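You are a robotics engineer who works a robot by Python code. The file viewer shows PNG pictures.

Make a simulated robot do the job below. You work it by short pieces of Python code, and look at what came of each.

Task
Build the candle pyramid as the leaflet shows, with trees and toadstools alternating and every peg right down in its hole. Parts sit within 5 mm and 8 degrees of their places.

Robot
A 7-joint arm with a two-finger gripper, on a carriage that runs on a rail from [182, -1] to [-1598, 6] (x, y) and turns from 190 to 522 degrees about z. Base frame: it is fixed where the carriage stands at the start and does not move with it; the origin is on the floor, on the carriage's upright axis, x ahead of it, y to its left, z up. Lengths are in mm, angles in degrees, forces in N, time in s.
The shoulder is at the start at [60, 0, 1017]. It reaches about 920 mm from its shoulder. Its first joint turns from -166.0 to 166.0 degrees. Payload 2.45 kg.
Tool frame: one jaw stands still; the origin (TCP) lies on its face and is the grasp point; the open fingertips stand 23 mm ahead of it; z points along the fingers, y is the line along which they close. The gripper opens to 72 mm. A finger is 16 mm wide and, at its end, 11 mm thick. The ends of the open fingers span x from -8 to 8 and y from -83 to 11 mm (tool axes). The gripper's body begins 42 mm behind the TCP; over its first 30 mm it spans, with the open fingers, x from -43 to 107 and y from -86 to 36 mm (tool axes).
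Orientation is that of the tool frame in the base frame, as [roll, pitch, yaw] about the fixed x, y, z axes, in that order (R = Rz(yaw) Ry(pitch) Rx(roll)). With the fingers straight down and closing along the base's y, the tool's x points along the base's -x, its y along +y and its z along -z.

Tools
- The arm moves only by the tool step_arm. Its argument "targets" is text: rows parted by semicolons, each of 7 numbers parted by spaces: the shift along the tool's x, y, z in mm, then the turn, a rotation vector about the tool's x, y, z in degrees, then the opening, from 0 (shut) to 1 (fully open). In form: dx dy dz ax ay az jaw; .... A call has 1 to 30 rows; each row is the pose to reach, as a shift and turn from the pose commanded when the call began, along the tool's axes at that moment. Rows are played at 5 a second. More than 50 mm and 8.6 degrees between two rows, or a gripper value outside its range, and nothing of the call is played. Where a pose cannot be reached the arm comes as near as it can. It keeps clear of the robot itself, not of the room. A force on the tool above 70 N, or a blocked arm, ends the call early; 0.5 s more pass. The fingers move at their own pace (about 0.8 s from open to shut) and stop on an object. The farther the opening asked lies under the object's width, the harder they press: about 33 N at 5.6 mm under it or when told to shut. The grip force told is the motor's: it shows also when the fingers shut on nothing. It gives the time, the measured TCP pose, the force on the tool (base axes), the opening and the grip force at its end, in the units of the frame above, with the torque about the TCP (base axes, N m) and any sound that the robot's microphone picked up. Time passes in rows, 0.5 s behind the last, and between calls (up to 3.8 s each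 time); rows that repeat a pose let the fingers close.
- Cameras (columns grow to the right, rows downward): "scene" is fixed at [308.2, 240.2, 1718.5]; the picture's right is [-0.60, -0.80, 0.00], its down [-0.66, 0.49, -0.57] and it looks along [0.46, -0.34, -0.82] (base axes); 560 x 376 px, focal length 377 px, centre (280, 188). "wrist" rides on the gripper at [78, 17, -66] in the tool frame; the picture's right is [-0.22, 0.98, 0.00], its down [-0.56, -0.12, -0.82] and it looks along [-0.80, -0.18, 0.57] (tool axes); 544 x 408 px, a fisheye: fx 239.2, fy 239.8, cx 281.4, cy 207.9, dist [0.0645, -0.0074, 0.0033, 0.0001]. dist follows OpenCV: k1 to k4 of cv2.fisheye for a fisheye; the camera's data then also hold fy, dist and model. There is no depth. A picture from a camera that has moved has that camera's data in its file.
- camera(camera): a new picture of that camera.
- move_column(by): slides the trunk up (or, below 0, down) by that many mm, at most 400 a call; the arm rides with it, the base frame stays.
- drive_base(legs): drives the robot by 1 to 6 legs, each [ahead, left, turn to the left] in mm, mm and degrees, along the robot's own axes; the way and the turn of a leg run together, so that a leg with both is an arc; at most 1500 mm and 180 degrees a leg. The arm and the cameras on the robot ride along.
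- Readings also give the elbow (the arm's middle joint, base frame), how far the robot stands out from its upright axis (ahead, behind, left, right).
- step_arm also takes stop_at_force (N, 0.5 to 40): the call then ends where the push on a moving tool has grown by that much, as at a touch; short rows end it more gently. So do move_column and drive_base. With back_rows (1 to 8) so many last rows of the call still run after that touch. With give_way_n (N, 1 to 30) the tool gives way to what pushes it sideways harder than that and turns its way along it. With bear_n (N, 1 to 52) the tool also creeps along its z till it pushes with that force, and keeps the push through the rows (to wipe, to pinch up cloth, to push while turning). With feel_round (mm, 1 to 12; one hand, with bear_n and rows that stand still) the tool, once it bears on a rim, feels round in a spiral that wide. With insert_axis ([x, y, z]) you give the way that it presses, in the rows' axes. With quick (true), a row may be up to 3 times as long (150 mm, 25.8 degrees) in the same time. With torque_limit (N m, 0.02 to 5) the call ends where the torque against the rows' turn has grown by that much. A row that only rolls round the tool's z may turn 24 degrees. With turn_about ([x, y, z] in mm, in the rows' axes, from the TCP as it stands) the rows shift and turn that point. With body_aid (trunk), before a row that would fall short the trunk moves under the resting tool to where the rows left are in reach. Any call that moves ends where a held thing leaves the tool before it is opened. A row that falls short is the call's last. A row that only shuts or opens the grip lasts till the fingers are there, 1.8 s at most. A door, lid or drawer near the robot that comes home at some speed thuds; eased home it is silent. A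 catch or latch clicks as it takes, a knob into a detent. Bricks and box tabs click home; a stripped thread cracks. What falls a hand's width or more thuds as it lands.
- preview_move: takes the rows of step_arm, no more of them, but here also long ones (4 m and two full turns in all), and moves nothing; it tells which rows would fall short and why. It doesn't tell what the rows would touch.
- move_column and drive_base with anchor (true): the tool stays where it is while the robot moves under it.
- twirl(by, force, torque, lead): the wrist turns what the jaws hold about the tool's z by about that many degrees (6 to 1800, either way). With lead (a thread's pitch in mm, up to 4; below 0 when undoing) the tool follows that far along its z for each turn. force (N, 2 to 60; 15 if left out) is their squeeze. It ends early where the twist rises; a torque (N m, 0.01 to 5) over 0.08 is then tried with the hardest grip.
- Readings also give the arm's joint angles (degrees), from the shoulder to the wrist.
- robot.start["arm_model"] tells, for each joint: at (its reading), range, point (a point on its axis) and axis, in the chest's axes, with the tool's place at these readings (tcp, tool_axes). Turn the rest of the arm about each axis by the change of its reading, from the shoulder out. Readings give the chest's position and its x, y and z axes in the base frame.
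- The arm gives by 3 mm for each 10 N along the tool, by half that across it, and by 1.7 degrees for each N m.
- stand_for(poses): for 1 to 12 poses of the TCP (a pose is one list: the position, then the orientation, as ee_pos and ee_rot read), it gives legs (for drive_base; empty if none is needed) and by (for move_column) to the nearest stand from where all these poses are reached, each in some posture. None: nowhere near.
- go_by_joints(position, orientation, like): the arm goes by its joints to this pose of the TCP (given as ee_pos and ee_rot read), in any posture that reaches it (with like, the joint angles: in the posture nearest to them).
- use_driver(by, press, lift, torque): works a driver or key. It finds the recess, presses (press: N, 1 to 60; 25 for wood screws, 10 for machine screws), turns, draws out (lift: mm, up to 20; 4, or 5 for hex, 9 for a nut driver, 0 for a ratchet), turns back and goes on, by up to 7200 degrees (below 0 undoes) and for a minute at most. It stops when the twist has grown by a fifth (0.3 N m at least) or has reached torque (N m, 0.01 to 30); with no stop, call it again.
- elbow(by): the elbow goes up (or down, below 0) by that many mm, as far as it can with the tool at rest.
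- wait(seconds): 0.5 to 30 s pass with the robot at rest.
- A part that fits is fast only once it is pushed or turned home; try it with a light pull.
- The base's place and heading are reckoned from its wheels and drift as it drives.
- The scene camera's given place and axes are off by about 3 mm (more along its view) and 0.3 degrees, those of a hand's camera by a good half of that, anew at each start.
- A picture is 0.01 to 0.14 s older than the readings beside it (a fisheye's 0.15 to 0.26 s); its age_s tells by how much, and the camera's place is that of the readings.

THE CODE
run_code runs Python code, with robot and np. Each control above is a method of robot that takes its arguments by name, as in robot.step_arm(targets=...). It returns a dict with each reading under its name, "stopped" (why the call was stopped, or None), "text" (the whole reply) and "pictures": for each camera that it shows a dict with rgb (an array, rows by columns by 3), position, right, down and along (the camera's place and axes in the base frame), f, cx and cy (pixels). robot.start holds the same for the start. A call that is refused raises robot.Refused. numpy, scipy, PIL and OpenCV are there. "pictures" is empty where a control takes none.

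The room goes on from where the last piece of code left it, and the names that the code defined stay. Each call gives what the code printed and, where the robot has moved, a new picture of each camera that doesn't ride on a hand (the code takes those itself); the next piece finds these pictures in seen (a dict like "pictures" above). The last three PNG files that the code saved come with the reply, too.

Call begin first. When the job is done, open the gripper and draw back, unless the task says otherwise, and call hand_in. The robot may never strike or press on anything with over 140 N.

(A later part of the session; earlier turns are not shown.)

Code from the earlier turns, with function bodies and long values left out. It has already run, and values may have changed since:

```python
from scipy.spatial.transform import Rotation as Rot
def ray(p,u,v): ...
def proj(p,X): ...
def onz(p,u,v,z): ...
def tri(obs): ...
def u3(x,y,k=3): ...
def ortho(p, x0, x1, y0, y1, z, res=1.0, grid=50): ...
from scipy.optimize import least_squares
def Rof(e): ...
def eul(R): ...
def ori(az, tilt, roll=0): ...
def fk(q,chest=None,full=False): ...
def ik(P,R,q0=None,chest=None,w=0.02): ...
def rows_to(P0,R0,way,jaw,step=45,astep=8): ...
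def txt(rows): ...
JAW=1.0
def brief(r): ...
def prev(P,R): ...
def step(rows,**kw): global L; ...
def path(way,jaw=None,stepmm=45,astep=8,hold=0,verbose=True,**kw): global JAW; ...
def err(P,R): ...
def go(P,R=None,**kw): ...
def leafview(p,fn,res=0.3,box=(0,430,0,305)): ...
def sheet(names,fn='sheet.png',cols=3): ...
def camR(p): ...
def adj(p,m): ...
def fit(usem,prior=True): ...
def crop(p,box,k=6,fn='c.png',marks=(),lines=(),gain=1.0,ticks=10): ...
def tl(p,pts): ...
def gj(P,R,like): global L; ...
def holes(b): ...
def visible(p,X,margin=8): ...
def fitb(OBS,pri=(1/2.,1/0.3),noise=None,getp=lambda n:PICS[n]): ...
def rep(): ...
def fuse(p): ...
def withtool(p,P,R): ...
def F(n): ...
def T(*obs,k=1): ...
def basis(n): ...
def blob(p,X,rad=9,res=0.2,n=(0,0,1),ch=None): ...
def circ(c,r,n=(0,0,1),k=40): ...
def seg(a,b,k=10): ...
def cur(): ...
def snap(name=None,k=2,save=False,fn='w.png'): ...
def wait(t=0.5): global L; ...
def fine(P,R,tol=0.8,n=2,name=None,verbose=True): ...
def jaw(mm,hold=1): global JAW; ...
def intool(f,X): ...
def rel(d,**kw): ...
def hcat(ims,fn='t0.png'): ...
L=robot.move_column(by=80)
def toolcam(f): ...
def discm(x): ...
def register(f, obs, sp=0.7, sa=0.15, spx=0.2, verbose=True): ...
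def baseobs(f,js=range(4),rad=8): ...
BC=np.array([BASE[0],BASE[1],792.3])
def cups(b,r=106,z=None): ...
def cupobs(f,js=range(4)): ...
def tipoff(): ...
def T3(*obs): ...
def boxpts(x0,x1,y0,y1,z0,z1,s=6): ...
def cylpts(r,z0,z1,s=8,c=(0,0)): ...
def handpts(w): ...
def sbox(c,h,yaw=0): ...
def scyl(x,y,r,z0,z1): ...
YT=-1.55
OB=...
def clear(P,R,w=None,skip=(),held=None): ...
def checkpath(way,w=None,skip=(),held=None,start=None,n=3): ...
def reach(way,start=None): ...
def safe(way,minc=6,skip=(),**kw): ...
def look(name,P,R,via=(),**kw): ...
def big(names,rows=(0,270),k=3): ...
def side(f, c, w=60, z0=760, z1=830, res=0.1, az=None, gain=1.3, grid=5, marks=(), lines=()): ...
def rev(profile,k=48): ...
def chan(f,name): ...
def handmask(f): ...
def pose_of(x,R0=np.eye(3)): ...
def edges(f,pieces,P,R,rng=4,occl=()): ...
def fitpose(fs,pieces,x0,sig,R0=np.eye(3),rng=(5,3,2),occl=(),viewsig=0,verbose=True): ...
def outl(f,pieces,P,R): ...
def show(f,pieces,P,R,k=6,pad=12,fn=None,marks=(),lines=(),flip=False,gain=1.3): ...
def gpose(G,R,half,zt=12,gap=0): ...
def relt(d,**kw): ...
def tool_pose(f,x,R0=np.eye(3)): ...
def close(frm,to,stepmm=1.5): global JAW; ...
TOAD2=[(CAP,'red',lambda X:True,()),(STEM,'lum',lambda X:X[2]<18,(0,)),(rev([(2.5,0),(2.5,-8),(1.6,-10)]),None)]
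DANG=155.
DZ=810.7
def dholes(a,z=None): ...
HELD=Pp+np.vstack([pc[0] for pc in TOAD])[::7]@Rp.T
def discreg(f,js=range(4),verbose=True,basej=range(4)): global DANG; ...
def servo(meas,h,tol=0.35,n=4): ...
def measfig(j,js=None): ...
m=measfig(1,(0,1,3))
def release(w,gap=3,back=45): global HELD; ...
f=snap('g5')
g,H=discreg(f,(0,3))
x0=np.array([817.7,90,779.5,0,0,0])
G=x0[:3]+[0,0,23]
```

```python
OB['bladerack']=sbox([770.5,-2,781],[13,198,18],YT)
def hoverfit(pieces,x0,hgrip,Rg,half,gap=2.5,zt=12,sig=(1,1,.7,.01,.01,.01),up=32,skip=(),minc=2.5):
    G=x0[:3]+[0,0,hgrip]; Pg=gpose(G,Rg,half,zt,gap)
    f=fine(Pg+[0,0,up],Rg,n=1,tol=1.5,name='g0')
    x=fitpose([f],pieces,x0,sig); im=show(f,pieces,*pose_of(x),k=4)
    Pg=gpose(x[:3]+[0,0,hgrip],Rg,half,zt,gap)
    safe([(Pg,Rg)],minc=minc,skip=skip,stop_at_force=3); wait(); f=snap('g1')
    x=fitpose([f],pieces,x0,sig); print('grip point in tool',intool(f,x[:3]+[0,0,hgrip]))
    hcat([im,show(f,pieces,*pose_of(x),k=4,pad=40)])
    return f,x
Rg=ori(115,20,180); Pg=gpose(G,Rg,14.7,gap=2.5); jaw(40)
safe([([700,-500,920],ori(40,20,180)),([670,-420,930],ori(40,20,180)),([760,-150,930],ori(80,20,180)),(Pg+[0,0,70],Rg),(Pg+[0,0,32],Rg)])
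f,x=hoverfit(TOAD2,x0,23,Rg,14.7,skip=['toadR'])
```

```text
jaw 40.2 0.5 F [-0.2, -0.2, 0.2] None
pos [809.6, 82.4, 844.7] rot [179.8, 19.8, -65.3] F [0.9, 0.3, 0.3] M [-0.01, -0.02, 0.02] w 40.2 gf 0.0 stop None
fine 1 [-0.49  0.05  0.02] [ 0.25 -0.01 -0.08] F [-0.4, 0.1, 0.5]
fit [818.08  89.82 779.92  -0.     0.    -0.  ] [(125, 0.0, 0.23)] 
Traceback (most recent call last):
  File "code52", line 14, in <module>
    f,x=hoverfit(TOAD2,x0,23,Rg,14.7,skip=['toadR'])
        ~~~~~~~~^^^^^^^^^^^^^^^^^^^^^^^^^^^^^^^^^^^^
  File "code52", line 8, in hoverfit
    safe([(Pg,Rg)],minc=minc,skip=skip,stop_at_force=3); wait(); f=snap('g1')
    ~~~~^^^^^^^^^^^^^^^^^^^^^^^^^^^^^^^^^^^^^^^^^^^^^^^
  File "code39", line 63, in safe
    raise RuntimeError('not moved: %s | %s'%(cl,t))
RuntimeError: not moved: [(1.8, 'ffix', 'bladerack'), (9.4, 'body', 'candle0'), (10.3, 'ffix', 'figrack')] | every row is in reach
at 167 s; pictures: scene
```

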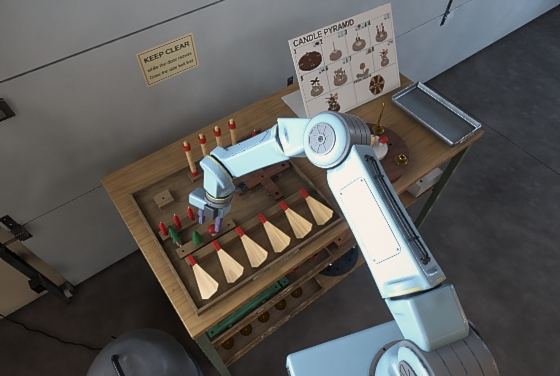

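```python
f,x=hoverfit(TOAD2,x0,23,Rg,14.7,gap=1.5,zt=14,skip=['toadR'],minc=2)
```

```text
fine 1 [1.31 0.03 0.84] [-0.25  0.24 -0.16] F [-0.2, -0.2, 0.3]
fit [817.59  89.97 779.93  -0.     0.    -0.  ] [(127, 0.01, 0.28)] 
pos [804.8, 77.8, 817.2] rot [179.7, 19.9, -64.9] F [0.3, 1.0, -0.1] M [-0.04, 0.02, -0.01] w 40.2 gf 0.0 stop None
fit [818.07  89.54 781.08  -0.     0.     0.  ] [(83, -0.05, 0.22)] 
grip point in tool [  0.81 -17.42  14.34]
at 171 s; pictures: scene, t0.png
```

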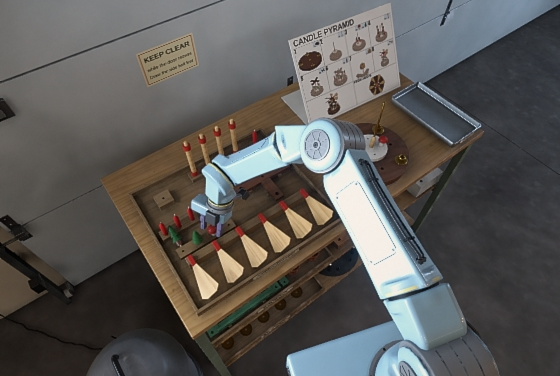

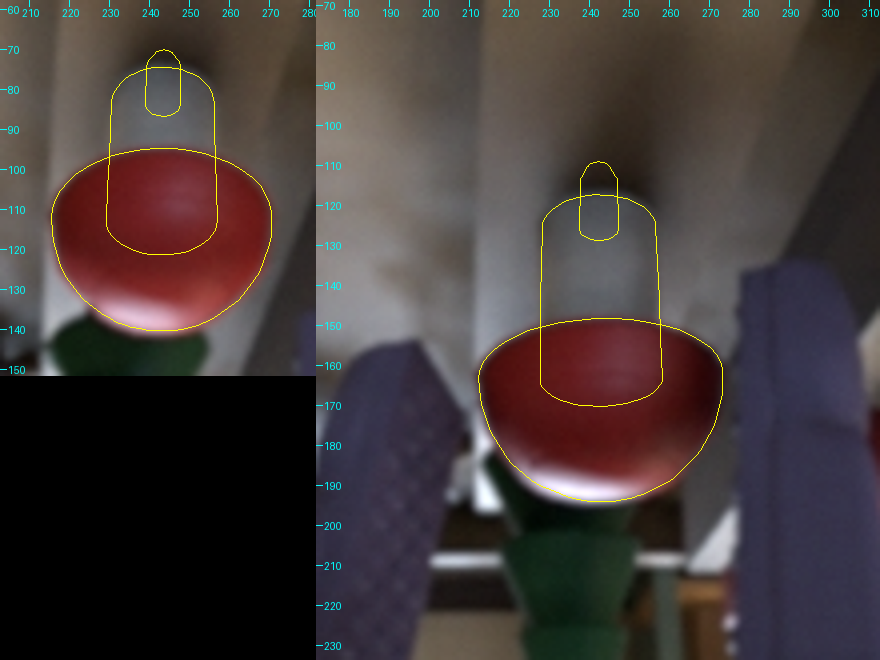

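```python
def snug(f,x,pieces,x0,hgrip,ytarget,sig=(1,1,.7,.01,.01,.01),R0=np.eye(3),n=3):
    for i in range(n):
        P,R=pose_of(x,R0); t=intool(f,P+R@np.array([0,0,hgrip] if np.isscalar(hgrip) else hgrip)); dy=t[1]-ytarget; print('grip point in tool',t)
        if abs(dy)<0.45 or i==n-1: break
        relt([0,dy,0],verbose=False); wait(); f=snap('g1'); x=fitpose([f],pieces,x0,sig,R0=R0)
    return f,x
def inhand(pieces,Pi,Ri,sig=(.7,2,.7,2,2,2),name='g3',k=6):
    global HELD
    wait(); ft=toolcam(snap(name)); xi=fitpose([ft],pieces,[*Pi,0,0,0],sig,R0=Ri); Pp,Rp=pose_of(xi,Ri)
    HELD=Pp+np.vstack([pc[0] for pc in pieces])[::5]@Rp.T
    return Pp,Rp,show(ft,pieces,Pp,Rp,k=k,pad=20)
f,x=snug(f,x,TOAD2,x0,23,-14.5); Pi,Ri=tool_pose(f,x)
close(35,24); rel([0,0,28],stop_at_force=10); del OB['toadR']
Pp,Rp,im0=inhand(TOAD2,Pi,Ri); tipT=Pp+Rp@[0,0,-10]; im0.save('t0.png')
```

```text
grip point in tool [  0.81 -17.42  14.34]
fit [816.89  88.69 780.7   -0.    -0.     0.  ] [(80, 0.0, 0.18)] 
grip point in tool [  0.73 -14.48  13.96]
closed 28.0 31.3 F [-0.2, 0.4, 0.4] None
pos [808.1, 75.8, 844.1] rot [179.8, 19.9, -64.9] F [0.2, 0.3, 0.5] M [0.01, -0.03, 0.02] w 28.0 gf 31.8 stop None
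fit [  9.59 -13.33  34.68  -0.54   0.56  -0.28] [(92, -0.15, 0.2)]
at 176 s; pictures: scene, t0.png
```

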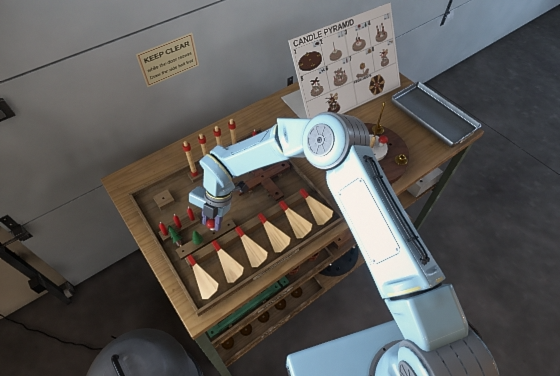

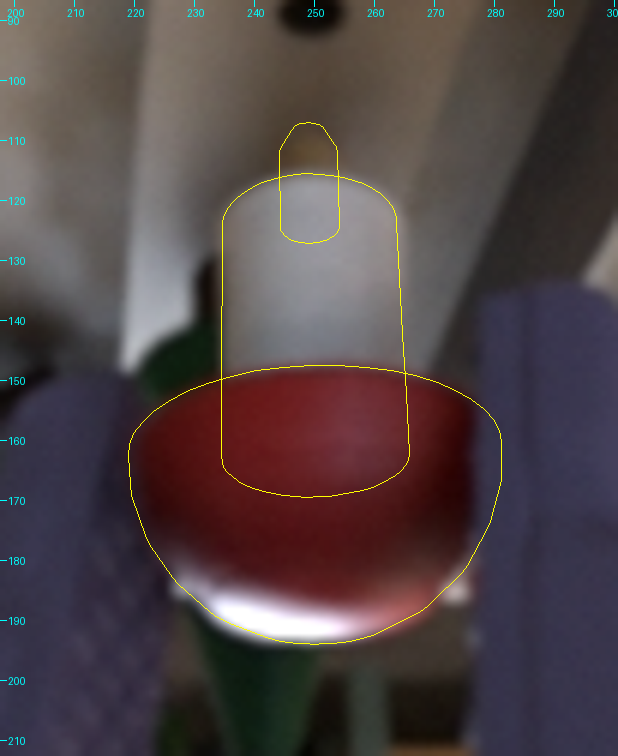

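```python
Ri_=ori(-95,20,180); h=dholes(DANG)[3]; Ph=h+[0,0,20]-Ri_@tipT
safe([(cur()[0]+[0,0,70],Rg),([760,-100,930],ori(30,20,180)),([760,-250,930],ori(-50,20,180)),(Ph+[0,40,40],Ri_),(Ph,Ri_)]); print(L['joint angles'])
m=measfig(3,(0,2,3))
servo(m,8,0.8); e=servo(m,3.5)
crop(F('last'),(130,30,400,200),5,'t0.png',marks=dholes(DANG))
```

```text
Traceback (most recent call last):
  File "code55", line 3, in <module>
    safe([(cur()[0]+[0,0,70],Rg),([760,-100,930],ori(30,20,180)),([760,-250,930],ori(-50,20,180)),(Ph+[0,40,40],Ri_),(Ph,Ri_)]); print(L['joint angles'])
    ~~~~^^^^^^^^^^^^^^^^^^^^^^^^^^^^^^^^^^^^^^^^^^^^^^^^^^^^^^^^^^^^^^^^^^^^^^^^^^^^^^^^^^^^^^^^^^^^^^^^^^^^^^^^^^^^^^^^^^^^^^^
  File "code39", line 63, in safe
    raise RuntimeError('not moved: %s | %s'%(cl,t))
RuntimeError: not moved: [(15.8, 'held', 'rod'), (17.0, 'wrist', 'rod'), (18.6, 'flange', 'rod')] | would fall short: row 15, 16, 17, 18 (row 15: joint 7 at its end (1 is at the shoulder); short by 17.0 mm and 151.0 degrees; another posture of the arm reaches the last pose; with body_aid the robot looks for a place from which the rows are in reach)
at 176 s; pictures: scene
```

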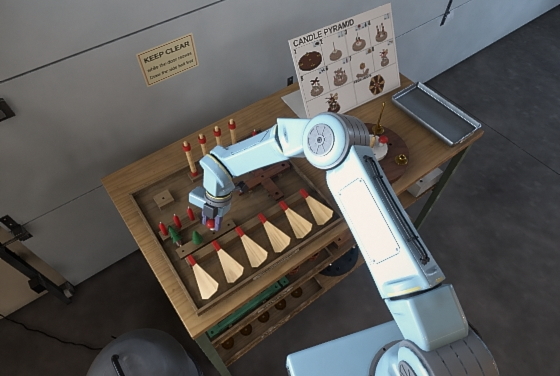

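```python
def path(way,jaw=None,stepmm=45,astep=8,hold=0,verbose=True,**kw):
    global JAW
    if jaw is not None: JAW=jaw
    way=[(np.array(P,float),R) for P,R in way]
    P0,R0=cur()
    rows=rows_to(P0,R0,way,JAW,stepmm,astep)
    poses=[(P0+R0@r[:3],R0@Rot.from_rotvec(np.radians(r[3:6])).as_matrix()) for r in rows]
    poses+= [poses[-1]]*hold
    Pb,Rb=P0,R0
    while poses:
        rr=[]
        while poses and len(rr)<30:
            p,q=poses[0]; rv=np.degrees(Rot.from_matrix(Rb.T@q).as_rotvec())
            if np.linalg.norm(rv)>120: break
            rr.append(np.r_[Rb.T@(p-Pb),rv,JAW]); last=poses.pop(0)
        r=step(rr,**kw); Pb,Rb=last
        if r['stopped']: break
    if verbose: brief(r)
    return r
def reach(way):
    P0,R0=cur(); way=[(np.array(a,float),b) for a,b in way]
    for st,a in ((60,12),(100,20),(200,40)):
        rows=rows_to(P0,R0,way,JAW,st,a)
        if len(rows)<=30: break
    pv=np.zeros(3)
    for r in rows:
        n=np.linalg.norm(r[3:6])
        if n>1e-6:
            alt=r[3:6]*(1-360/n)
            if np.linalg.norm(alt-pv)<np.linalg.norm(r[3:6]-pv): r[3:6]=alt
        pv=r[3:6].copy()
    return robot.preview_move(targets=txt(rows))['text']
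safe([(cur()[0]+[0,0,70],Rg),([760,-100,930],ori(30,20,180))])
safe([([760,-250,930],ori(-50,20,180)),(Ph+[0,40,40],Ri_),(Ph,Ri_)]); print(L['joint angles'])
m=measfig(3,(0,2,3))
servo(m,8,0.8); e=servo(m,3.5)
crop(F('last'),(130,30,400,200),5,'t0.png',marks=dholes(DANG))
```

```text
pos [757.2, -99.3, 929.4] rot [179.6, 19.8, -150.2] F [0.3, 1.1, -0.2] M [-0.04, -0.04, 0.02] w 28.0 gf 31.6 stop None
pos [797.3, -440.8, 879.3] rot [179.9, 20.1, 84.7] F [-0.6, 0.8, 0.0] M [-0.01, -0.01, -0.03] w 28.0 gf 31.2 stop None
[-5.4, 75.3, -44.6, 58.2, 17.8, 56.7, 33.5]
discreg 2 [0, 2, 3] [ -0.17  -0.16  -0.49   0.07   0.07  -0.02 153.67  -0.18  -0.08   0.48] 3.6
  e [-0.11 -0.65 21.29] F [-1.2, 0.5, 0.1]
discreg 2 [0, 3] [ -0.12   0.01  -0.25   0.     0.02  -0.03 153.91  -0.27  -0.01   0.36] 2.2
  e [ 0.39 -0.6   7.74] F [-0.2, 0.6, -0.5]
discreg 2 [0, 3] [ -0.2   -0.01  -0.23   0.01   0.01  -0.02 153.88  -0.21  -0.01   0.37] 2.3
  e [ 0.25 -0.62  7.8 ] F [-0.2, 0.2, -0.5]
discreg 2 [0] [  0.     0.42   0.19   0.04   0.07  -0.03 154.99  -0.19   0.08   0.08] 1.5
  e [ 1.71 -0.    3.35] F [-0.1, 1.1, -0.4]
discreg 2 [0, 3] [ -0.05   0.3   -0.05  -0.05   0.12  -0.03 154.22  -0.26  -0.22   0.28] 2.3
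  e [-1.12 -0.08  3.41] F [0.8, -0.3, 0.5]
discreg 2 [0, 3] [  0.73   0.71   0.1   -0.2    0.39  -0.09 153.34  -0.75  -0.61   0.34] 22.2
  e [0.04 1.91 3.41] F [-0.1, 0.1, -0.1]
discreg 2 [0, 3] [  0.31   0.28   0.15  -0.09   0.15  -0.06 153.73  -0.42  -0.26   0.3 ] 4.6
  e [-0.26 -1.37  2.34] F [-0.4, -0.7, 0.2]
at 191 s; pictures: scene, t0.png
```

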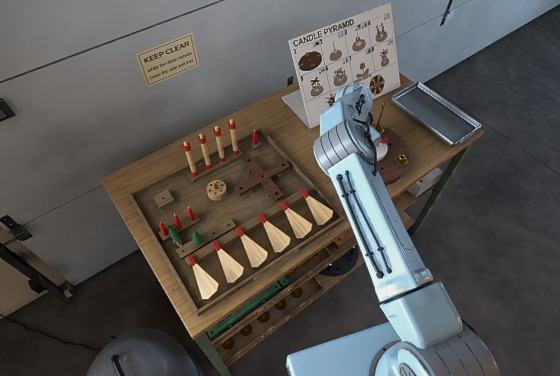

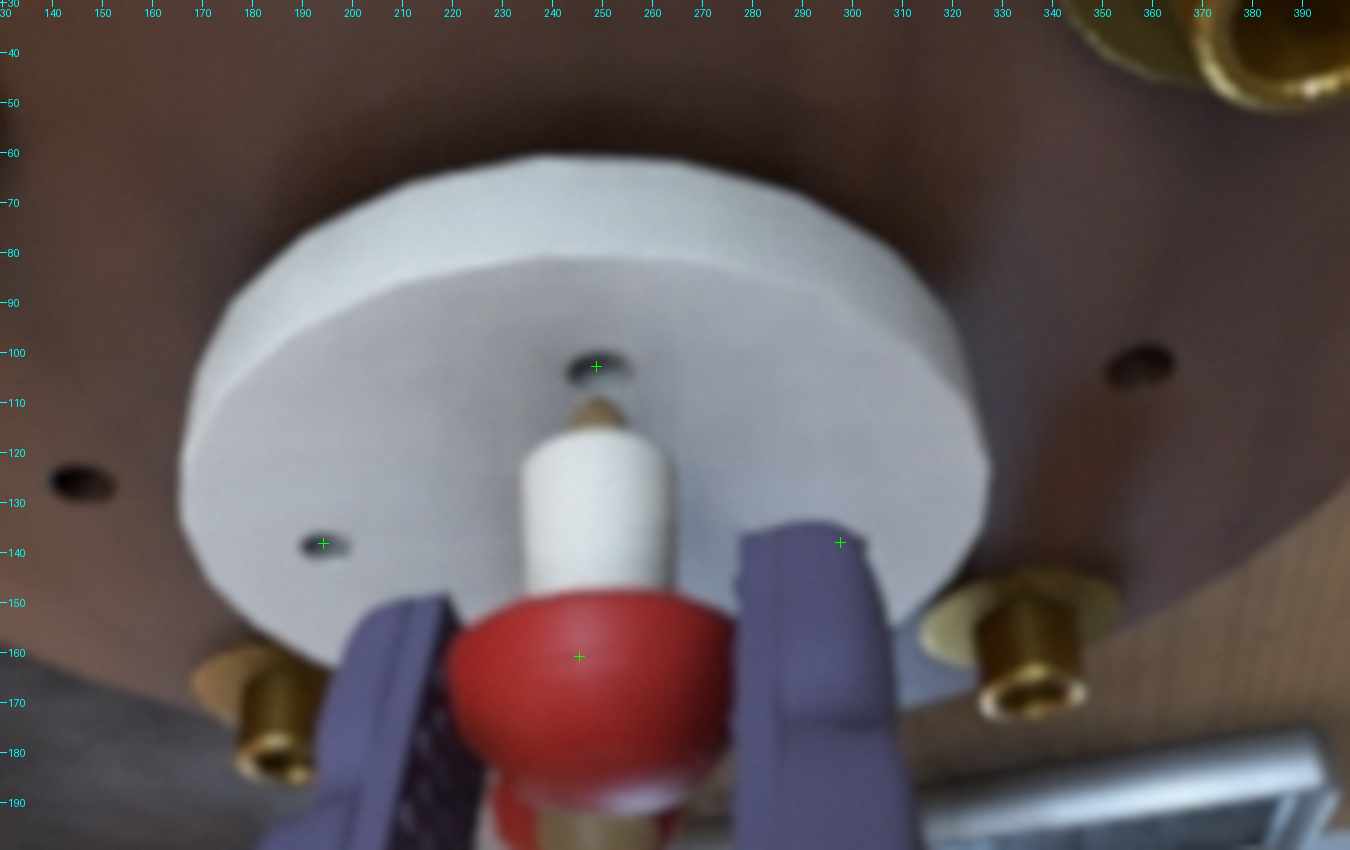

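```python
f=F('last'); g=register(f,baseobs(f))
hh=onz(g,249.5,103.9,DZ); print(g['TP']+g['TR']@tipT-hh, hh-BC, np.linalg.norm((hh-BC)[:2]))
hh=onz(f,249.5,103.9,DZ); print(f['TP']+f['TR']@tipT-hh, hh-BC, np.linalg.norm((hh-BC)[:2]))
crop(g,(225,90,275,130),16,'t0.png',lines=[circ(onz(g,249.5,103.9,DZ),3.05)],marks=[g['TP']+g['TR']@tipT])
```

```text
reg 2 [-0.13  0.1   0.39  0.    0.03 -0.  ] 0.1
[-0.61 -0.58  2.85] [14.64 29.32 18.4 ] 32.767574193293974
[-0.8  -1.01  2.45] [14.97 29.65 18.4 ] 33.212502840264314
at 191 s; pictures: t0.png
```

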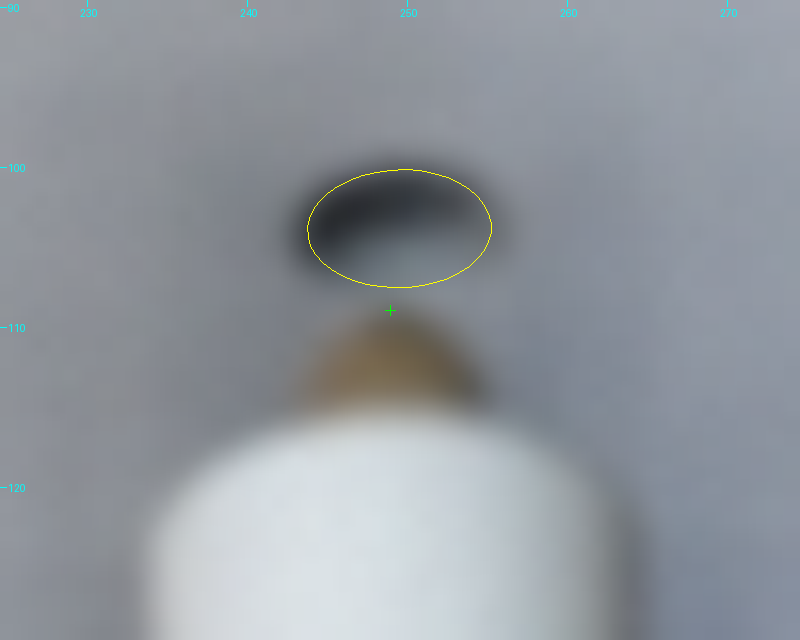

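```python
def servo(meas,h,tol=0.5,n=3,gain=0.75):
    for i in range(n+1):
        wait(); f=snap('last'); e=meas(f); print('  e',e,'F',L['wrist_force'])
        if (np.linalg.norm(e[:2])<tol and abs(e[2]-h)<1.5) or i==n: return e
        k=1 if np.linalg.norm(e[:2])>3 else gain
        rel([-e[0]*k,-e[1]*k,h-e[2] if abs(e[2]-h)>1 else 0],verbose=False,stop_at_force=3)
rel([0.3,0.9,-1],stop_at_force=4)
rel([0,0,-15],stop_at_force=4,stepmm=1.5); wait(); f=snap('last'); print(f['TP']+f['TR']@tipT-dholes(DANG)[3],L['wrist_force'])
crop(f,(170,70,340,200),6,'t0.png')
```

```text
pos [798.0, -440.8, 857.9] rot [180.0, 20.1, 84.7] F [-1.0, 0.5, -0.5] M [0.01, 0.01, -0.02] w 28.0 gf 32.6 stop None
pos [797.9, -440.4, 856.7] rot [180.0, 20.0, 84.8] F [-0.2, 0.2, 0.3] M [0.03, -0.02, 0.0] w 28.0 gf 31.2 stop stopped in row 4: the force on the tool changed by as much as was asked; the commanded pose now lies on the row's line, as far along as the tool got
[-1.18 -0.3   0.01] [0.2, 0.8, -0.2]
at 193 s; pictures: scene, t0.png
```

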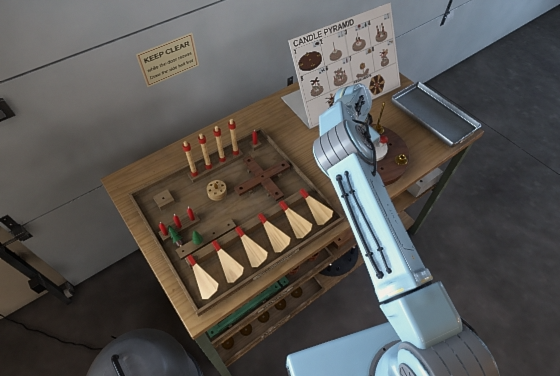

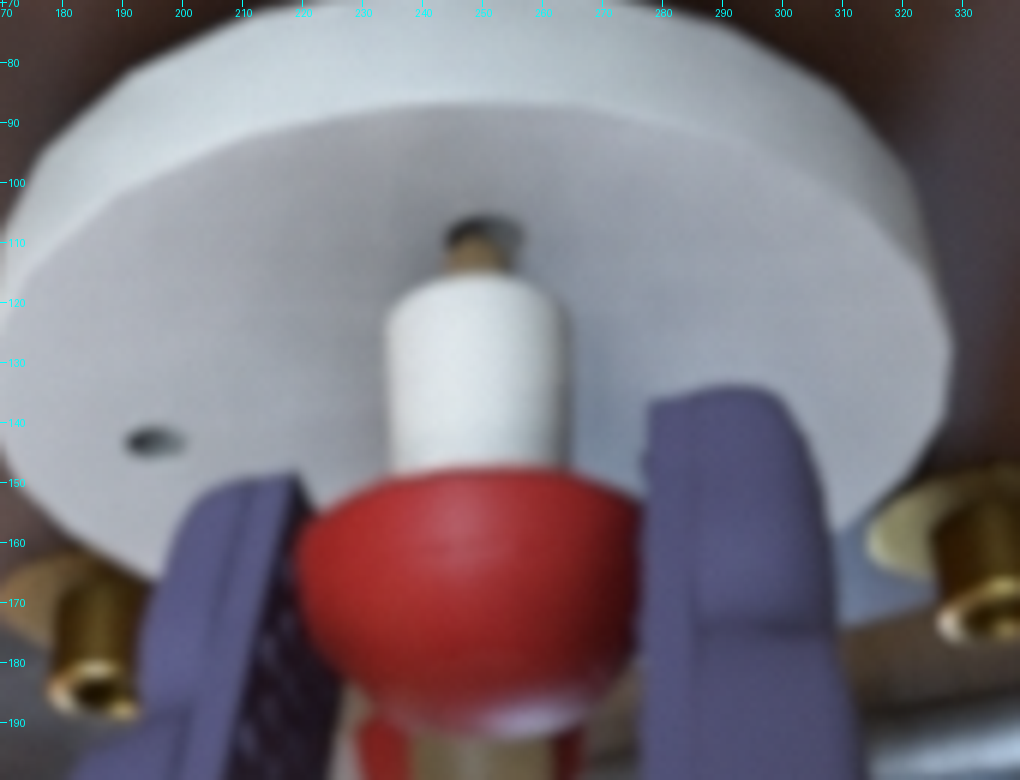

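```python
rel([1.0,1.1,1.0]); wait(); f=snap('last'); a=crop(f,(225,90,275,130),12,None)
rel([0,0,-15],stop_at_force=4,stepmm=1.5); wait(); f=snap('last'); print(f['TP']+f['TR']@tipT-dholes(DANG)[3],L['wrist_force'])
hcat([a,crop(f,(225,90,275,130),12,None)])
```

```text
pos [798.5, -440.5, 856.1] rot [179.9, 20.2, 84.8] F [0.5, -0.3, -0.9] M [-0.01, 0.01, -0.01] w 28.0 gf 32.1 stop None
pos [798.7, -438.4, 847.9] rot [179.9, 20.2, 84.8] F [-0.9, 0.1, 1.4] M [-0.01, 0.0, 0.0] w 28.0 gf 32.1 stop stopped in row 9: the force on the tool changed by as much as was asked; the commanded pose now lies on the row's line, as far along as the tool got
[-0.12 -0.06 -8.91] [0.6, 1.4, 1.6]
at 197 s; pictures: scene, t0.png
```

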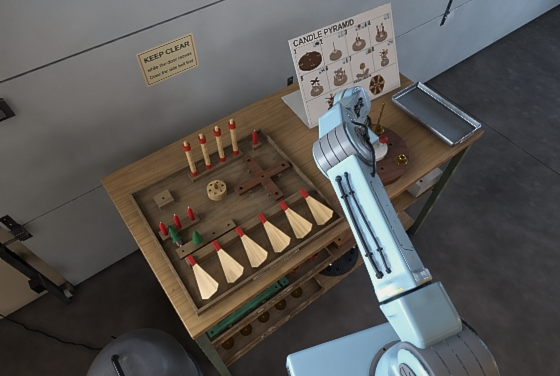

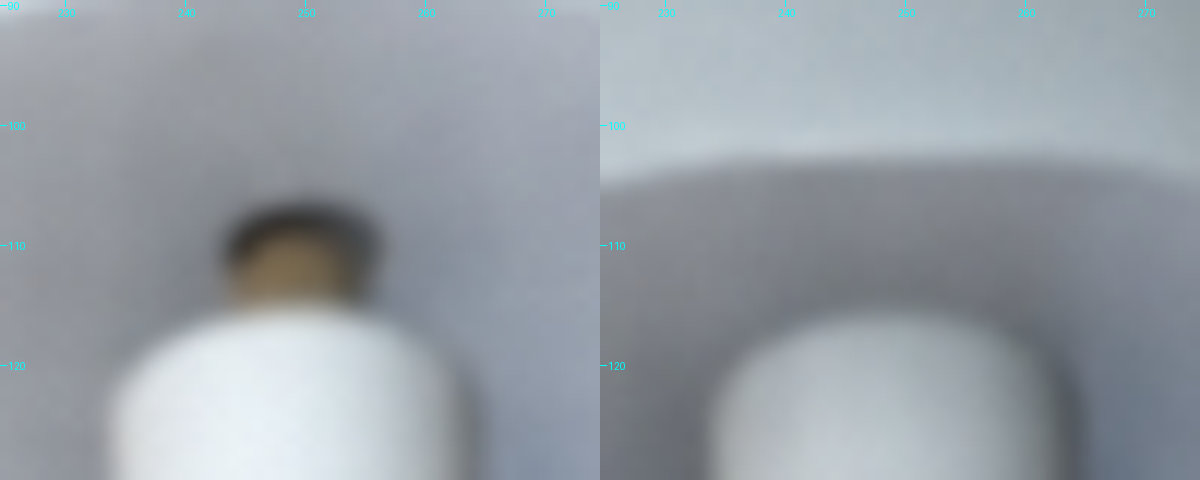

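```python
rel([0,0,-3],stop_at_force=5,stepmm=1); wait(); f=snap(); print(f['TP']+f['TR']@tipT-dholes(DANG)[3],L['wrist_force'])
release(38,3,45); wait(); f=snap('g6'); g,H=discreg(f,(0,2))
x=fitpose([g],TOAD2,[*H[3],0,0,0],[.5,.5,1,1,1,.01]); print(H[3])
show(g,TOAD2,H[3],np.eye(3),k=6,pad=50,fn='t0.png'); OB['fig3']=scyl(*H[3][:2],15,810,848)
```

```text
pos [799.7, -440.1, 847.1] rot [-180.0, 20.2, 84.8] F [-1.0, -0.1, 1.3] M [0.01, 0.03, 0.01] w 28.0 gf 31.6 stop stopped in row 3: the force on the tool changed by as much as was asked; the commanded pose now lies on the row's line, as far along as the tool got
[ 0.13  0.32 -9.21] [-0.1, -0.8, 1.9]
jaw 32.7 0.0 F [-0.2, 1.7, -0.7] None
pos [803.9, -425.1, 888.9] rot [-180.0, 20.2, 84.8] F [-0.4, -0.6, -0.7] M [-0.01, -0.01, 0.0] w 37.9 gf 0.1 stop None
discreg 2 [0, 2] [  0.1    0.11  -0.15   0.03   0.04  -0.01 153.61  -0.2    0.01   0.28] 1.9
fit [ 783.7  -443.12  810.59    1.03    0.25    0.  ] [(127, 0.14, 0.16)] 
[ 784.68 -442.31  810.98]
at 203 s; pictures: scene, t0.png
```

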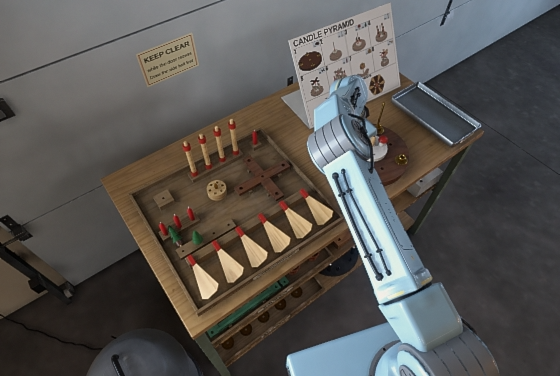

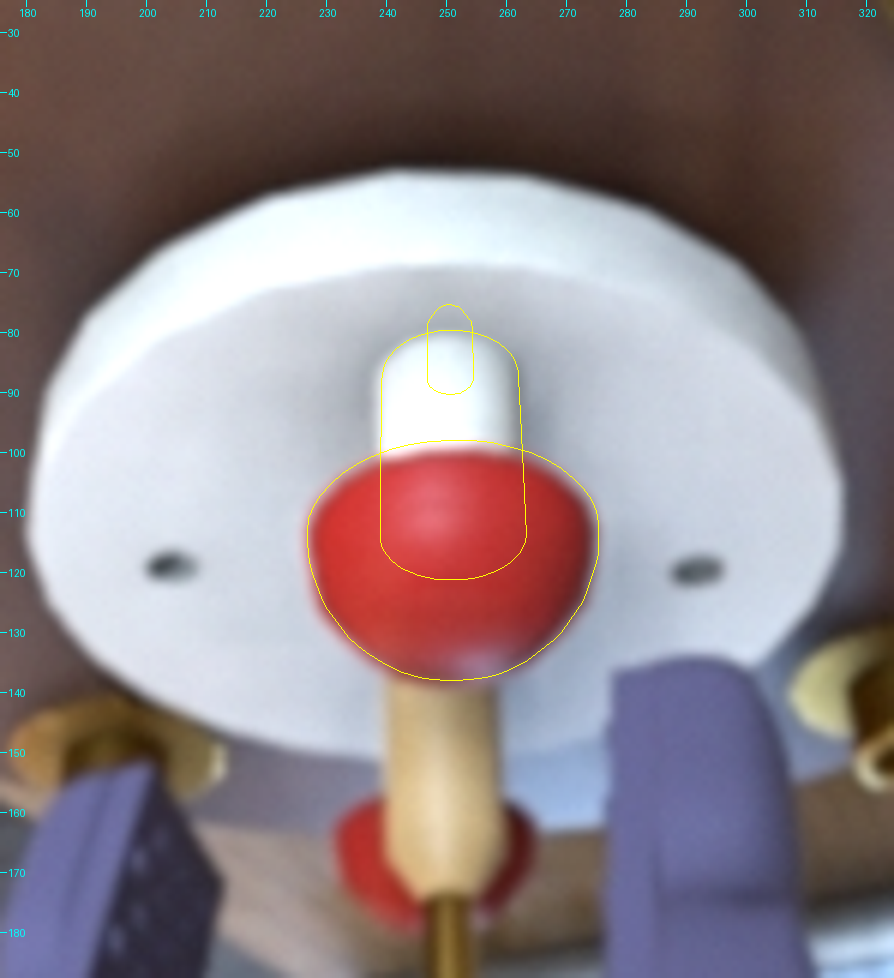

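```python
def tree_model(t1=(15,12.3,7.2,31),t2=(11.8,28.3,5.6,45),t3=(8.8,42.6,2,63.5)):
    o=[(rev([(a,b),(c_,d)]),'green') for a,b,c_,d in (t1,t2,t3)]
    return o+[(rev([(7.2,0),(7.2,12.3)]),None),(rev([(2.5,0),(2.5,-8),(1.6,-10)]),None)]
TREE=tree_model(); TREE=[(p[0],p[1],lambda X:True,[j for j in range(3) if j!=i]) if p[1] else p for i,p in enumerate(TREE)]
xS=fitpose([F(n) for n in ['t3','t4','t5','f1']],TREE,[819,138.3,779.5,0,0,0],[1,1,1,.5,.5,.01],viewsig=0.6)
a=np.array([np.cos(np.radians(28)),0.03,np.sin(np.radians(28))]);a/=np.linalg.norm(a)
yy=np.cross([0,0,1],a);yy/=np.linalg.norm(yy); RL=np.stack([np.cross(yy,a),yy,a],1)
xLy=fitpose([F(n) for n in ['t2','t3','t4','t5','f1']],TREE[:],[*(np.array([898,182,807])-63.5*a),0,0,0],[3,3,3,4,4,4],R0=RL,viewsig=0.6)
PL,RL2=pose_of(xLy,RL); print(PL,RL2[:,2],np.degrees(np.arcsin(RL2[2,2])))
hcat([show(F(n),TREE,*pose_of(xS),k=5) for n in ['t4','t5','f1']]+[show(F(n),TREE,PL,RL2,k=5) for n in ['t3','t4','f1']])
for hg,half in ((12.8,15),(28.8,11.8)):
  for az in (90,100,110,120,-70,-80,-90,-100):
    R=ori(az,20,180); P=gpose(xS[:3]+[0,0,hg],R,half,16,1.5); print(hg,az,clear(P,R,2*half+8,skip=['treeS','treeS2'])[:4])
```

```text
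fit [819.82 139.2  779.16  -0.16  -0.46   0.  ] [(76, 0.33, 0.36), (76, 0.09, 0.11), (63, 0.37, 0.57), (112, 0.49, 0.57)] [ 0.1   0.76  0.06  0.01 -1.2  -0.18  0.46 -0.18 -0.27 -0.27  0.95  0.27]
fit [845.66 183.   776.05  -1.56  -1.67  -2.  ] [(58, 0.01, 0.24), (67, 0.24, 0.51), (89, 0.22, 0.42), (47, -0.02, 0.27), (55, -0.12, 0.31)] [ 0.21 -0.26 -0.07 -0.23  0.55  0.15 -0.34 -0.22 -0.48  0.34  0.06  0.26
  0.17 -0.02  0.1 ]
[845.66 183.   776.05] [0.87 0.01 0.49] 29.61667842901212
12.8 90 [(-1.5, 'body', 'candle0'), (-1.0, 'cam', 'bladeblk2'), (3.1, 'ffix', 'figrack'), (4.7, 'ffix', 'bladerack')]
12.8 100 [(-5.1, 'body', 'candle0'), (2.3, 'cam', 'bladeblk2'), (3.1, 'ffix', 'figrack'), (3.6, 'ffix', 'bladerack')]
12.8 110 [(-3.8, 'body', 'candle0'), (3.0, 'body', 'candle1'), (3.1, 'ffix', 'figrack'), (3.3, 'ffix', 'bladerack')]
12.8 120 [(-1.4, 'body', 'candle1'), (1.2, 'fmov', 'treeL'), (3.1, 'ffix', 'figrack'), (3.5, 'body', 'candle0')]
12.8 -70 [(-2.5, 'fmov', 'bladerack'), (2.7, 'ffix', 'treeL'), (3.1, 'ffix', 'figrack'), (6.3, 'fmov', 'bladeblk1')]
12.8 -80 [(-2.6, 'fmov', 'bladerack'), (3.1, 'ffix', 'figrack'), (7.3, 'ffix', 'treeL'), (7.4, 'fmov', 'figrack')]
12.8 -90 [(-1.8, 'fmov', 'bladerack'), (3.4, 'ffix', 'figrack'), (7.0, 'fmov', 'figrack'), (7.6, 'body', 'blade0')]
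12.8 -100 [(-2.6, 'fmov', 'bladerack'), (2.9, 'cam', 'candle2'), (3.7, 'ffix', 'figrack'), (6.0, 'fmov', 'figrack')]
28.8 90 [(8.3, 'ffix', 'bladerack'), (10.7, 'body', 'candle0'), (12.6, 'cam', 'bladeblk2'), (12.8, 'ffix', 'bladeblk1')]
28.8 100 [(6.6, 'body', 'candle0'), (8.3, 'ffix', 'bladerack'), (11.7, 'fmov', 'treeL'), (13.1, 'ffix', 'bladeblk1')]
28.8 110 [(6.6, 'body', 'candle0'), (7.0, 'fmov', 'treeL'), (8.1, 'ffix', 'bladerack'), (15.5, 'ffix', 'bladeblk1')]
28.8 120 [(2.8, 'fmov', 'treeL'), (8.3, 'ffix', 'bladerack'), (9.9, 'body', 'candle0'), (11.4, 'body', 'candle1')]
28.8 -70 [(2.0, 'fmov', 'bladerack'), (10.3, 'ffix', 'treeL'), (11.6, 'fmov', 'bladeblk1'), (19.1, 'ffix', 'figrack')]
28.8 -80 [(1.3, 'fmov', 'bladerack'), (10.6, 'fmov', 'bladeblk1'), (13.8, 'ffix', 'treeL'), (19.1, 'ffix', 'figrack')]
28.8 -90 [(1.6, 'fmov', 'bladerack'), (12.7, 'fmov', 'bladeblk1'), (17.5, 'ffix', 'treeL'), (19.1, 'ffix', 'figrack')]
28.8 -100 [(2.4, 'fmov', 'bladerack'), (6.3, 'cam', 'candle2'), (17.2, 'fmov', 'bladeblk1'), (18.9, 'body', 'candle1')]
at 203 s; pictures: t0.png
```

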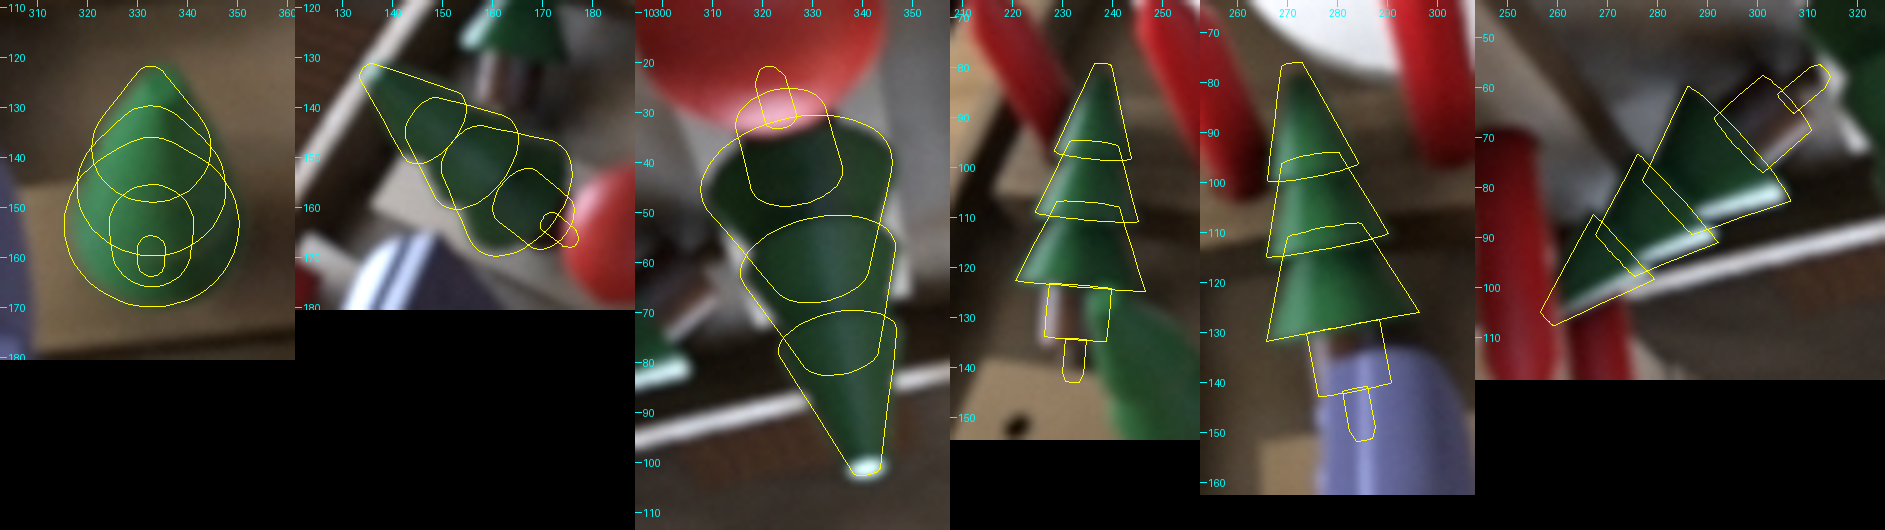

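```python
x0=np.array([819.3,138.5,779.5,0,0,0]); Rg=ori(92,20,180); Pg=gpose(x0[:3]+[0,0,28.5],Rg,11.6,17,2); jaw(36)
safe([([800,-360,930],ori(-80,20,180)),([760,-200,940],ori(0,20,180))])
safe([(Pg+[0,0,80],Rg),(Pg+[0,0,42],Rg)])
f,x=hoverfit(TREE,x0,28.5,Rg,11.6,gap=2.5,zt=17,up=42,skip=['treeS','treeS2'])
```

```text
jaw 36.1 0.0 F [-0.3, 0.3, -0.1] None
pos [759.3, -200.3, 943.6] rot [179.7, 20.2, 179.8] F [0.7, -0.5, -0.2] M [0.02, 0.01, -0.03] w 36.1 gf 0.0 stop None
Traceback (most recent call last):
  File "code62", line 4, in <module>
    safe([(Pg+[0,0,80],Rg),(Pg+[0,0,42],Rg)])
    ~~~~^^^^^^^^^^^^^^^^^^^^^^^^^^^^^^^^^^^^^
  File "code39", line 63, in safe
    raise RuntimeError('not moved: %s | %s'%(cl,t))
RuntimeError: not moved: [(3.6, 'ffix', 'treeS2'), (13.9, 'fmov', 'treeS2'), (31.7, 'ffix', 'bladeblk1')] | every row is in reach
at 207 s; pictures: scene
```

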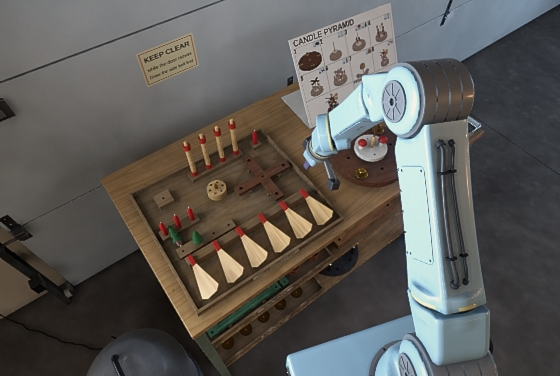

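```python
safe([(Pg+[0,0,90],Rg),(Pg+[0,0,42],Rg)],skip=['treeS2'])
f,x=hoverfit(TREE,x0,28.5,Rg,11.6,gap=2.5,zt=17,up=42,skip=['treeS','treeS2'])
```

```text
pos [803.5, 133.2, 863.8] rot [-179.8, 19.7, -87.7] F [0.0, -0.6, -0.3] M [0.02, 0.01, 0.0] w 36.1 gf 0.0 stop None
fine 1 [-0.21  0.4   0.57] [-0.21 -0.07  0.08] F [0.8, 1.1, -0.6]
fit [819.83 139.55 779.07  -0.    -0.     0.  ] [(150, 0.18, 0.41)] 
pos [805.2, 132.8, 823.1] rot [179.8, 20.2, -88.1] F [0.5, -0.1, -0.8] M [0.01, 0.02, 0.0] w 36.1 gf 0.0 stop None
fit [819.58 140.07 780.05   0.     0.     0.  ] [(157, 0.13, 0.48)] 
grip point in tool [ -0.65 -15.21  15.89]
at 214 s; pictures: scene, t0.png
```

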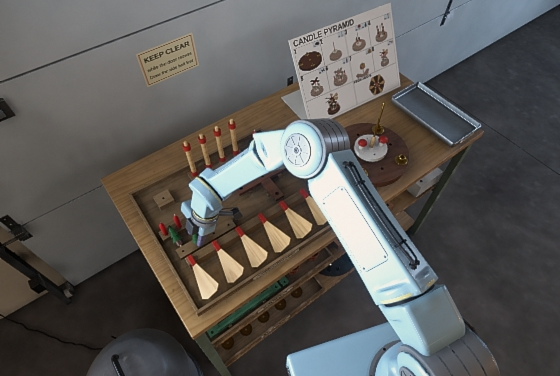

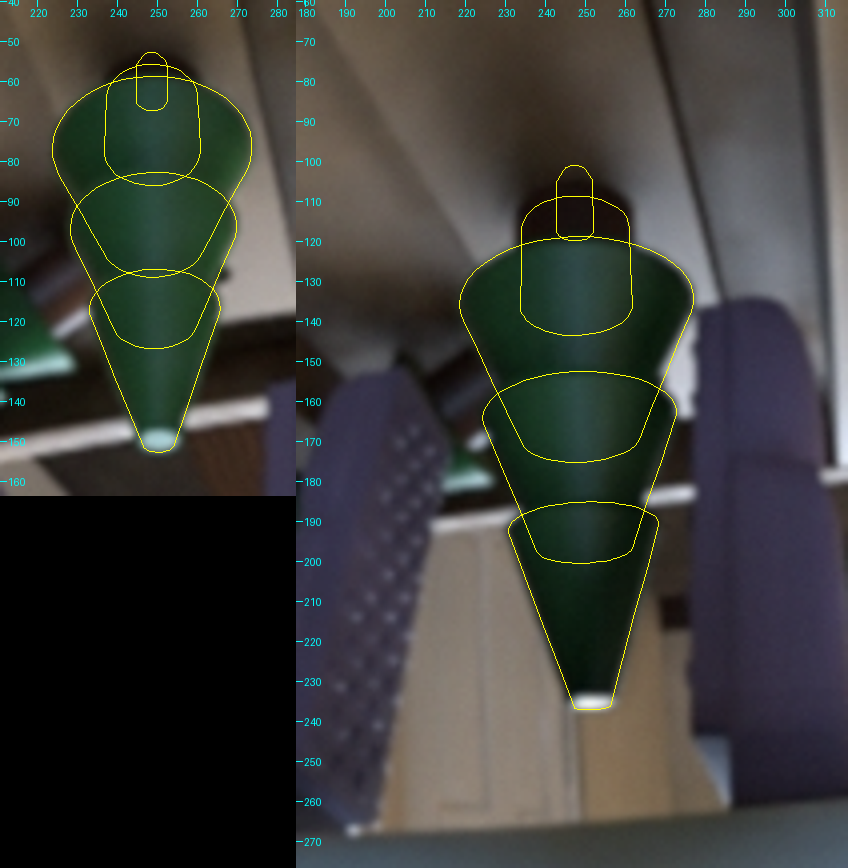

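```python
TREE=tree_model((14.7,12.2,7.2,31),(11.5,28.2,5.6,45),(8.5,42.6,2,63.3)); TREE=[(p[0],p[1],lambda X:True,[j for j in range(3) if j!=i]) if p[1] else p for i,p in enumerate(TREE)]
TREE[3]=(TREE[3][0],'dark',lambda X:X[2]<10,(0,1,2))
sg=(.8,.8,.6,.3,.3,.01)
x=fitpose([f],TREE,x0,sg)
f,x=snug(f,x,TREE,x0,28.5,-11.7,sig=sg); Pi,Ri=tool_pose(f,x)
close(30,18); rel([0,0,25],stop_at_force=10); del OB['treeS'],OB['treeS2']
Pp,Rp,im0=inhand(TREE,Pi,Ri,k=5); tipT=Pp+Rp@[0,0,-10]; print(Pi); im0.save('t0.png')
```

```text
fit [819.36 139.27 780.46  -0.02   0.1   -0.  ] [(165, -0.14, 0.5)] 
grip point in tool [ -0.06 -15.02  15.24]
fit [820.44 138.32 780.24   0.11   0.37   0.  ] [(135, -0.15, 0.45)] 
grip point in tool [ -0.52 -12.23  15.58]
fit [821.34 139.87 780.68   0.08   0.75   0.  ] [(127, 0.17, 0.56)] 
grip point in tool [ -0.3  -12.47  15.62]
closed 22.4 32.2 F [0.1, 0.5, -0.1] None
pos [807.8, 131.5, 848.3] rot [-180.0, 20.0, -87.9] F [0.2, 0.0, 0.0] M [0.0, 0.02, 0.0] w 22.4 gf 31.5 stop None
fit [ 10.67 -10.4   43.42  -2.68   5.38   0.85] [(107, -0.02, 0.41)] 
[  9.49 -12.17  42.39]
at 221 s; pictures: scene, t0.png
```

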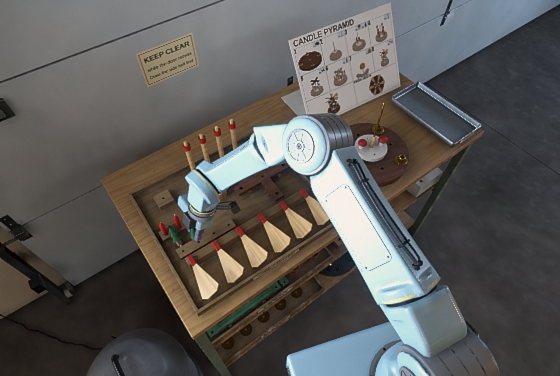

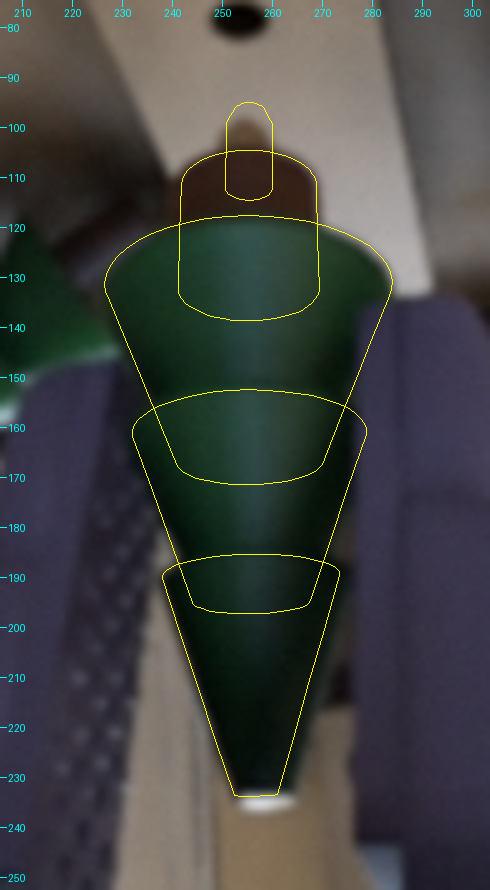

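```python
def fitpts(ft,pts,Pi,Ri,sig,spx=0.3):
    X=np.array([p[0] for p in pts],float);U=np.array([p[1] for p in pts],float); x0=np.r_[Pi,0,0,0]
    s=least_squares(lambda x:np.r_[((proj(ft,x[:3]+X@pose_of(x,Ri)[1].T)-U)/spx).ravel(),(x-x0)/np.array(sig)],x0); print(s.x,s.fun[:-6]*spx)
    return pose_of(s.x,Ri)
ft=toolcam(F('g3'))
Pp,Rp=fitpts(ft,[([0,0,-10],(254.4,99.2)),([0,0,63.3],(258.8,235.2))],Pi,Ri,(.7,2,.7,3,.7,.7)); tipT=Pp+Rp@[0,0,-10]
show(ft,TREE,Pp,Rp,k=5,pad=20,fn='t0.png')
HELD=Pp+np.vstack([pc[0] for pc in TREE])[::5]@Rp.T
def upright(R,Rp):
    a=R@Rp[:,2]; v=np.cross(a,[0,0,1]); return Rot.from_rotvec(v/max(np.linalg.norm(v),1e-9)*np.arcsin(np.linalg.norm(v))).as_matrix()@R
Ri_=upright(ori(DANG-180,20,180),Rp); h=dholes(DANG)[0]; Ph=h+[0,0,20]-Ri_@tipT
safe([(cur()[0]+[0,0,70],Rg),([740,-150,950],ori(30,20,180))])
safe([(Ph+[-50,25,50],Ri_),(Ph,Ri_)]); print(L['joint angles'])
m=measfig(0,(0,))
servo(m,8,0.8); e=servo(m,4)
crop(F('last'),(130,30,400,200),5,'t1.png',marks=dholes(DANG))
```

```text
[ 10.58 -10.71  41.99  -0.14   0.53  -0.  ] [ 0.03  0.22 -0.01 -0.13]
pos [740.5, -148.9, 947.8] rot [179.6, 19.8, -150.1] F [-0.3, 0.6, -0.1] M [0.0, -0.01, 0.0] w 22.4 gf 31.8 stop None
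pos [738.5, -450.1, 887.3] rot [-178.9, 20.9, 153.9] F [-0.3, -0.1, 0.9] M [-0.04, -0.01, 0.01] w 22.4 gf 31.9 stop None
[22.2, 57.8, 0.8, 82.5, 5.5, 22.7, -31.0]
discreg 2 [0] [  0.2    0.51  -0.59   0.07  -0.04   0.06 154.02   0.15  -0.07   0.15] 1.8
  e [-0.52 -4.31 22.38] F [1.2, 0.4, 0.2]
discreg 3 [0] [  0.6   -0.84   0.06  -0.01  -0.06   0.09 153.53   0.21  -0.1    0.24] 3.4
  e [0.18 1.09 7.34] F [0.3, 0.6, -0.2]
discreg 3 [0] [  0.59  -0.83   0.02  -0.01  -0.04   0.09 153.47   0.17  -0.08   0.2 ] 3.1
  e [0.23 0.97 7.47] F [0.6, -0.4, -0.2]
discreg 3 [0] [  1.72  -0.56   0.04   0.07   0.09   0.42 154.35   0.62  -0.3    0.71] 39.6
  e [ 1.28 -1.08  6.47] F [-0.2, -0.7, -0.1]
discreg 2 [0] [  0.7    0.65   0.13   0.04  -0.09   0.09 153.61   0.08  -0.04   0.1 ] 2.2
  e [ 0.7  -0.55  7.23] F [-0.1, 0.7, -0.4]
discreg 3 [0] [  0.71   0.36  -0.31   0.03  -0.1    0.14 154.15   0.47  -0.23   0.57] 6.5
  e [0.04 1.3  3.67] F [-0.3, -0.4, 0.3]
discreg 3 [0] [  0.72   0.37  -0.27   0.02  -0.11   0.15 154.16   0.48  -0.23   0.59] 7.1
  e [0.05 1.26 3.74] F [-0.3, -0.3, -0.1]
discreg 3 [0] [  0.22  -0.23   0.16   0.02  -0.04   0.11 153.65   0.17  -0.09   0.21] 1.7
  e [ 0.49 -0.45  4.17] F [0.0, -0.2, 0.5]
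at 233 s; pictures: scene, t0.png, t1.png
```

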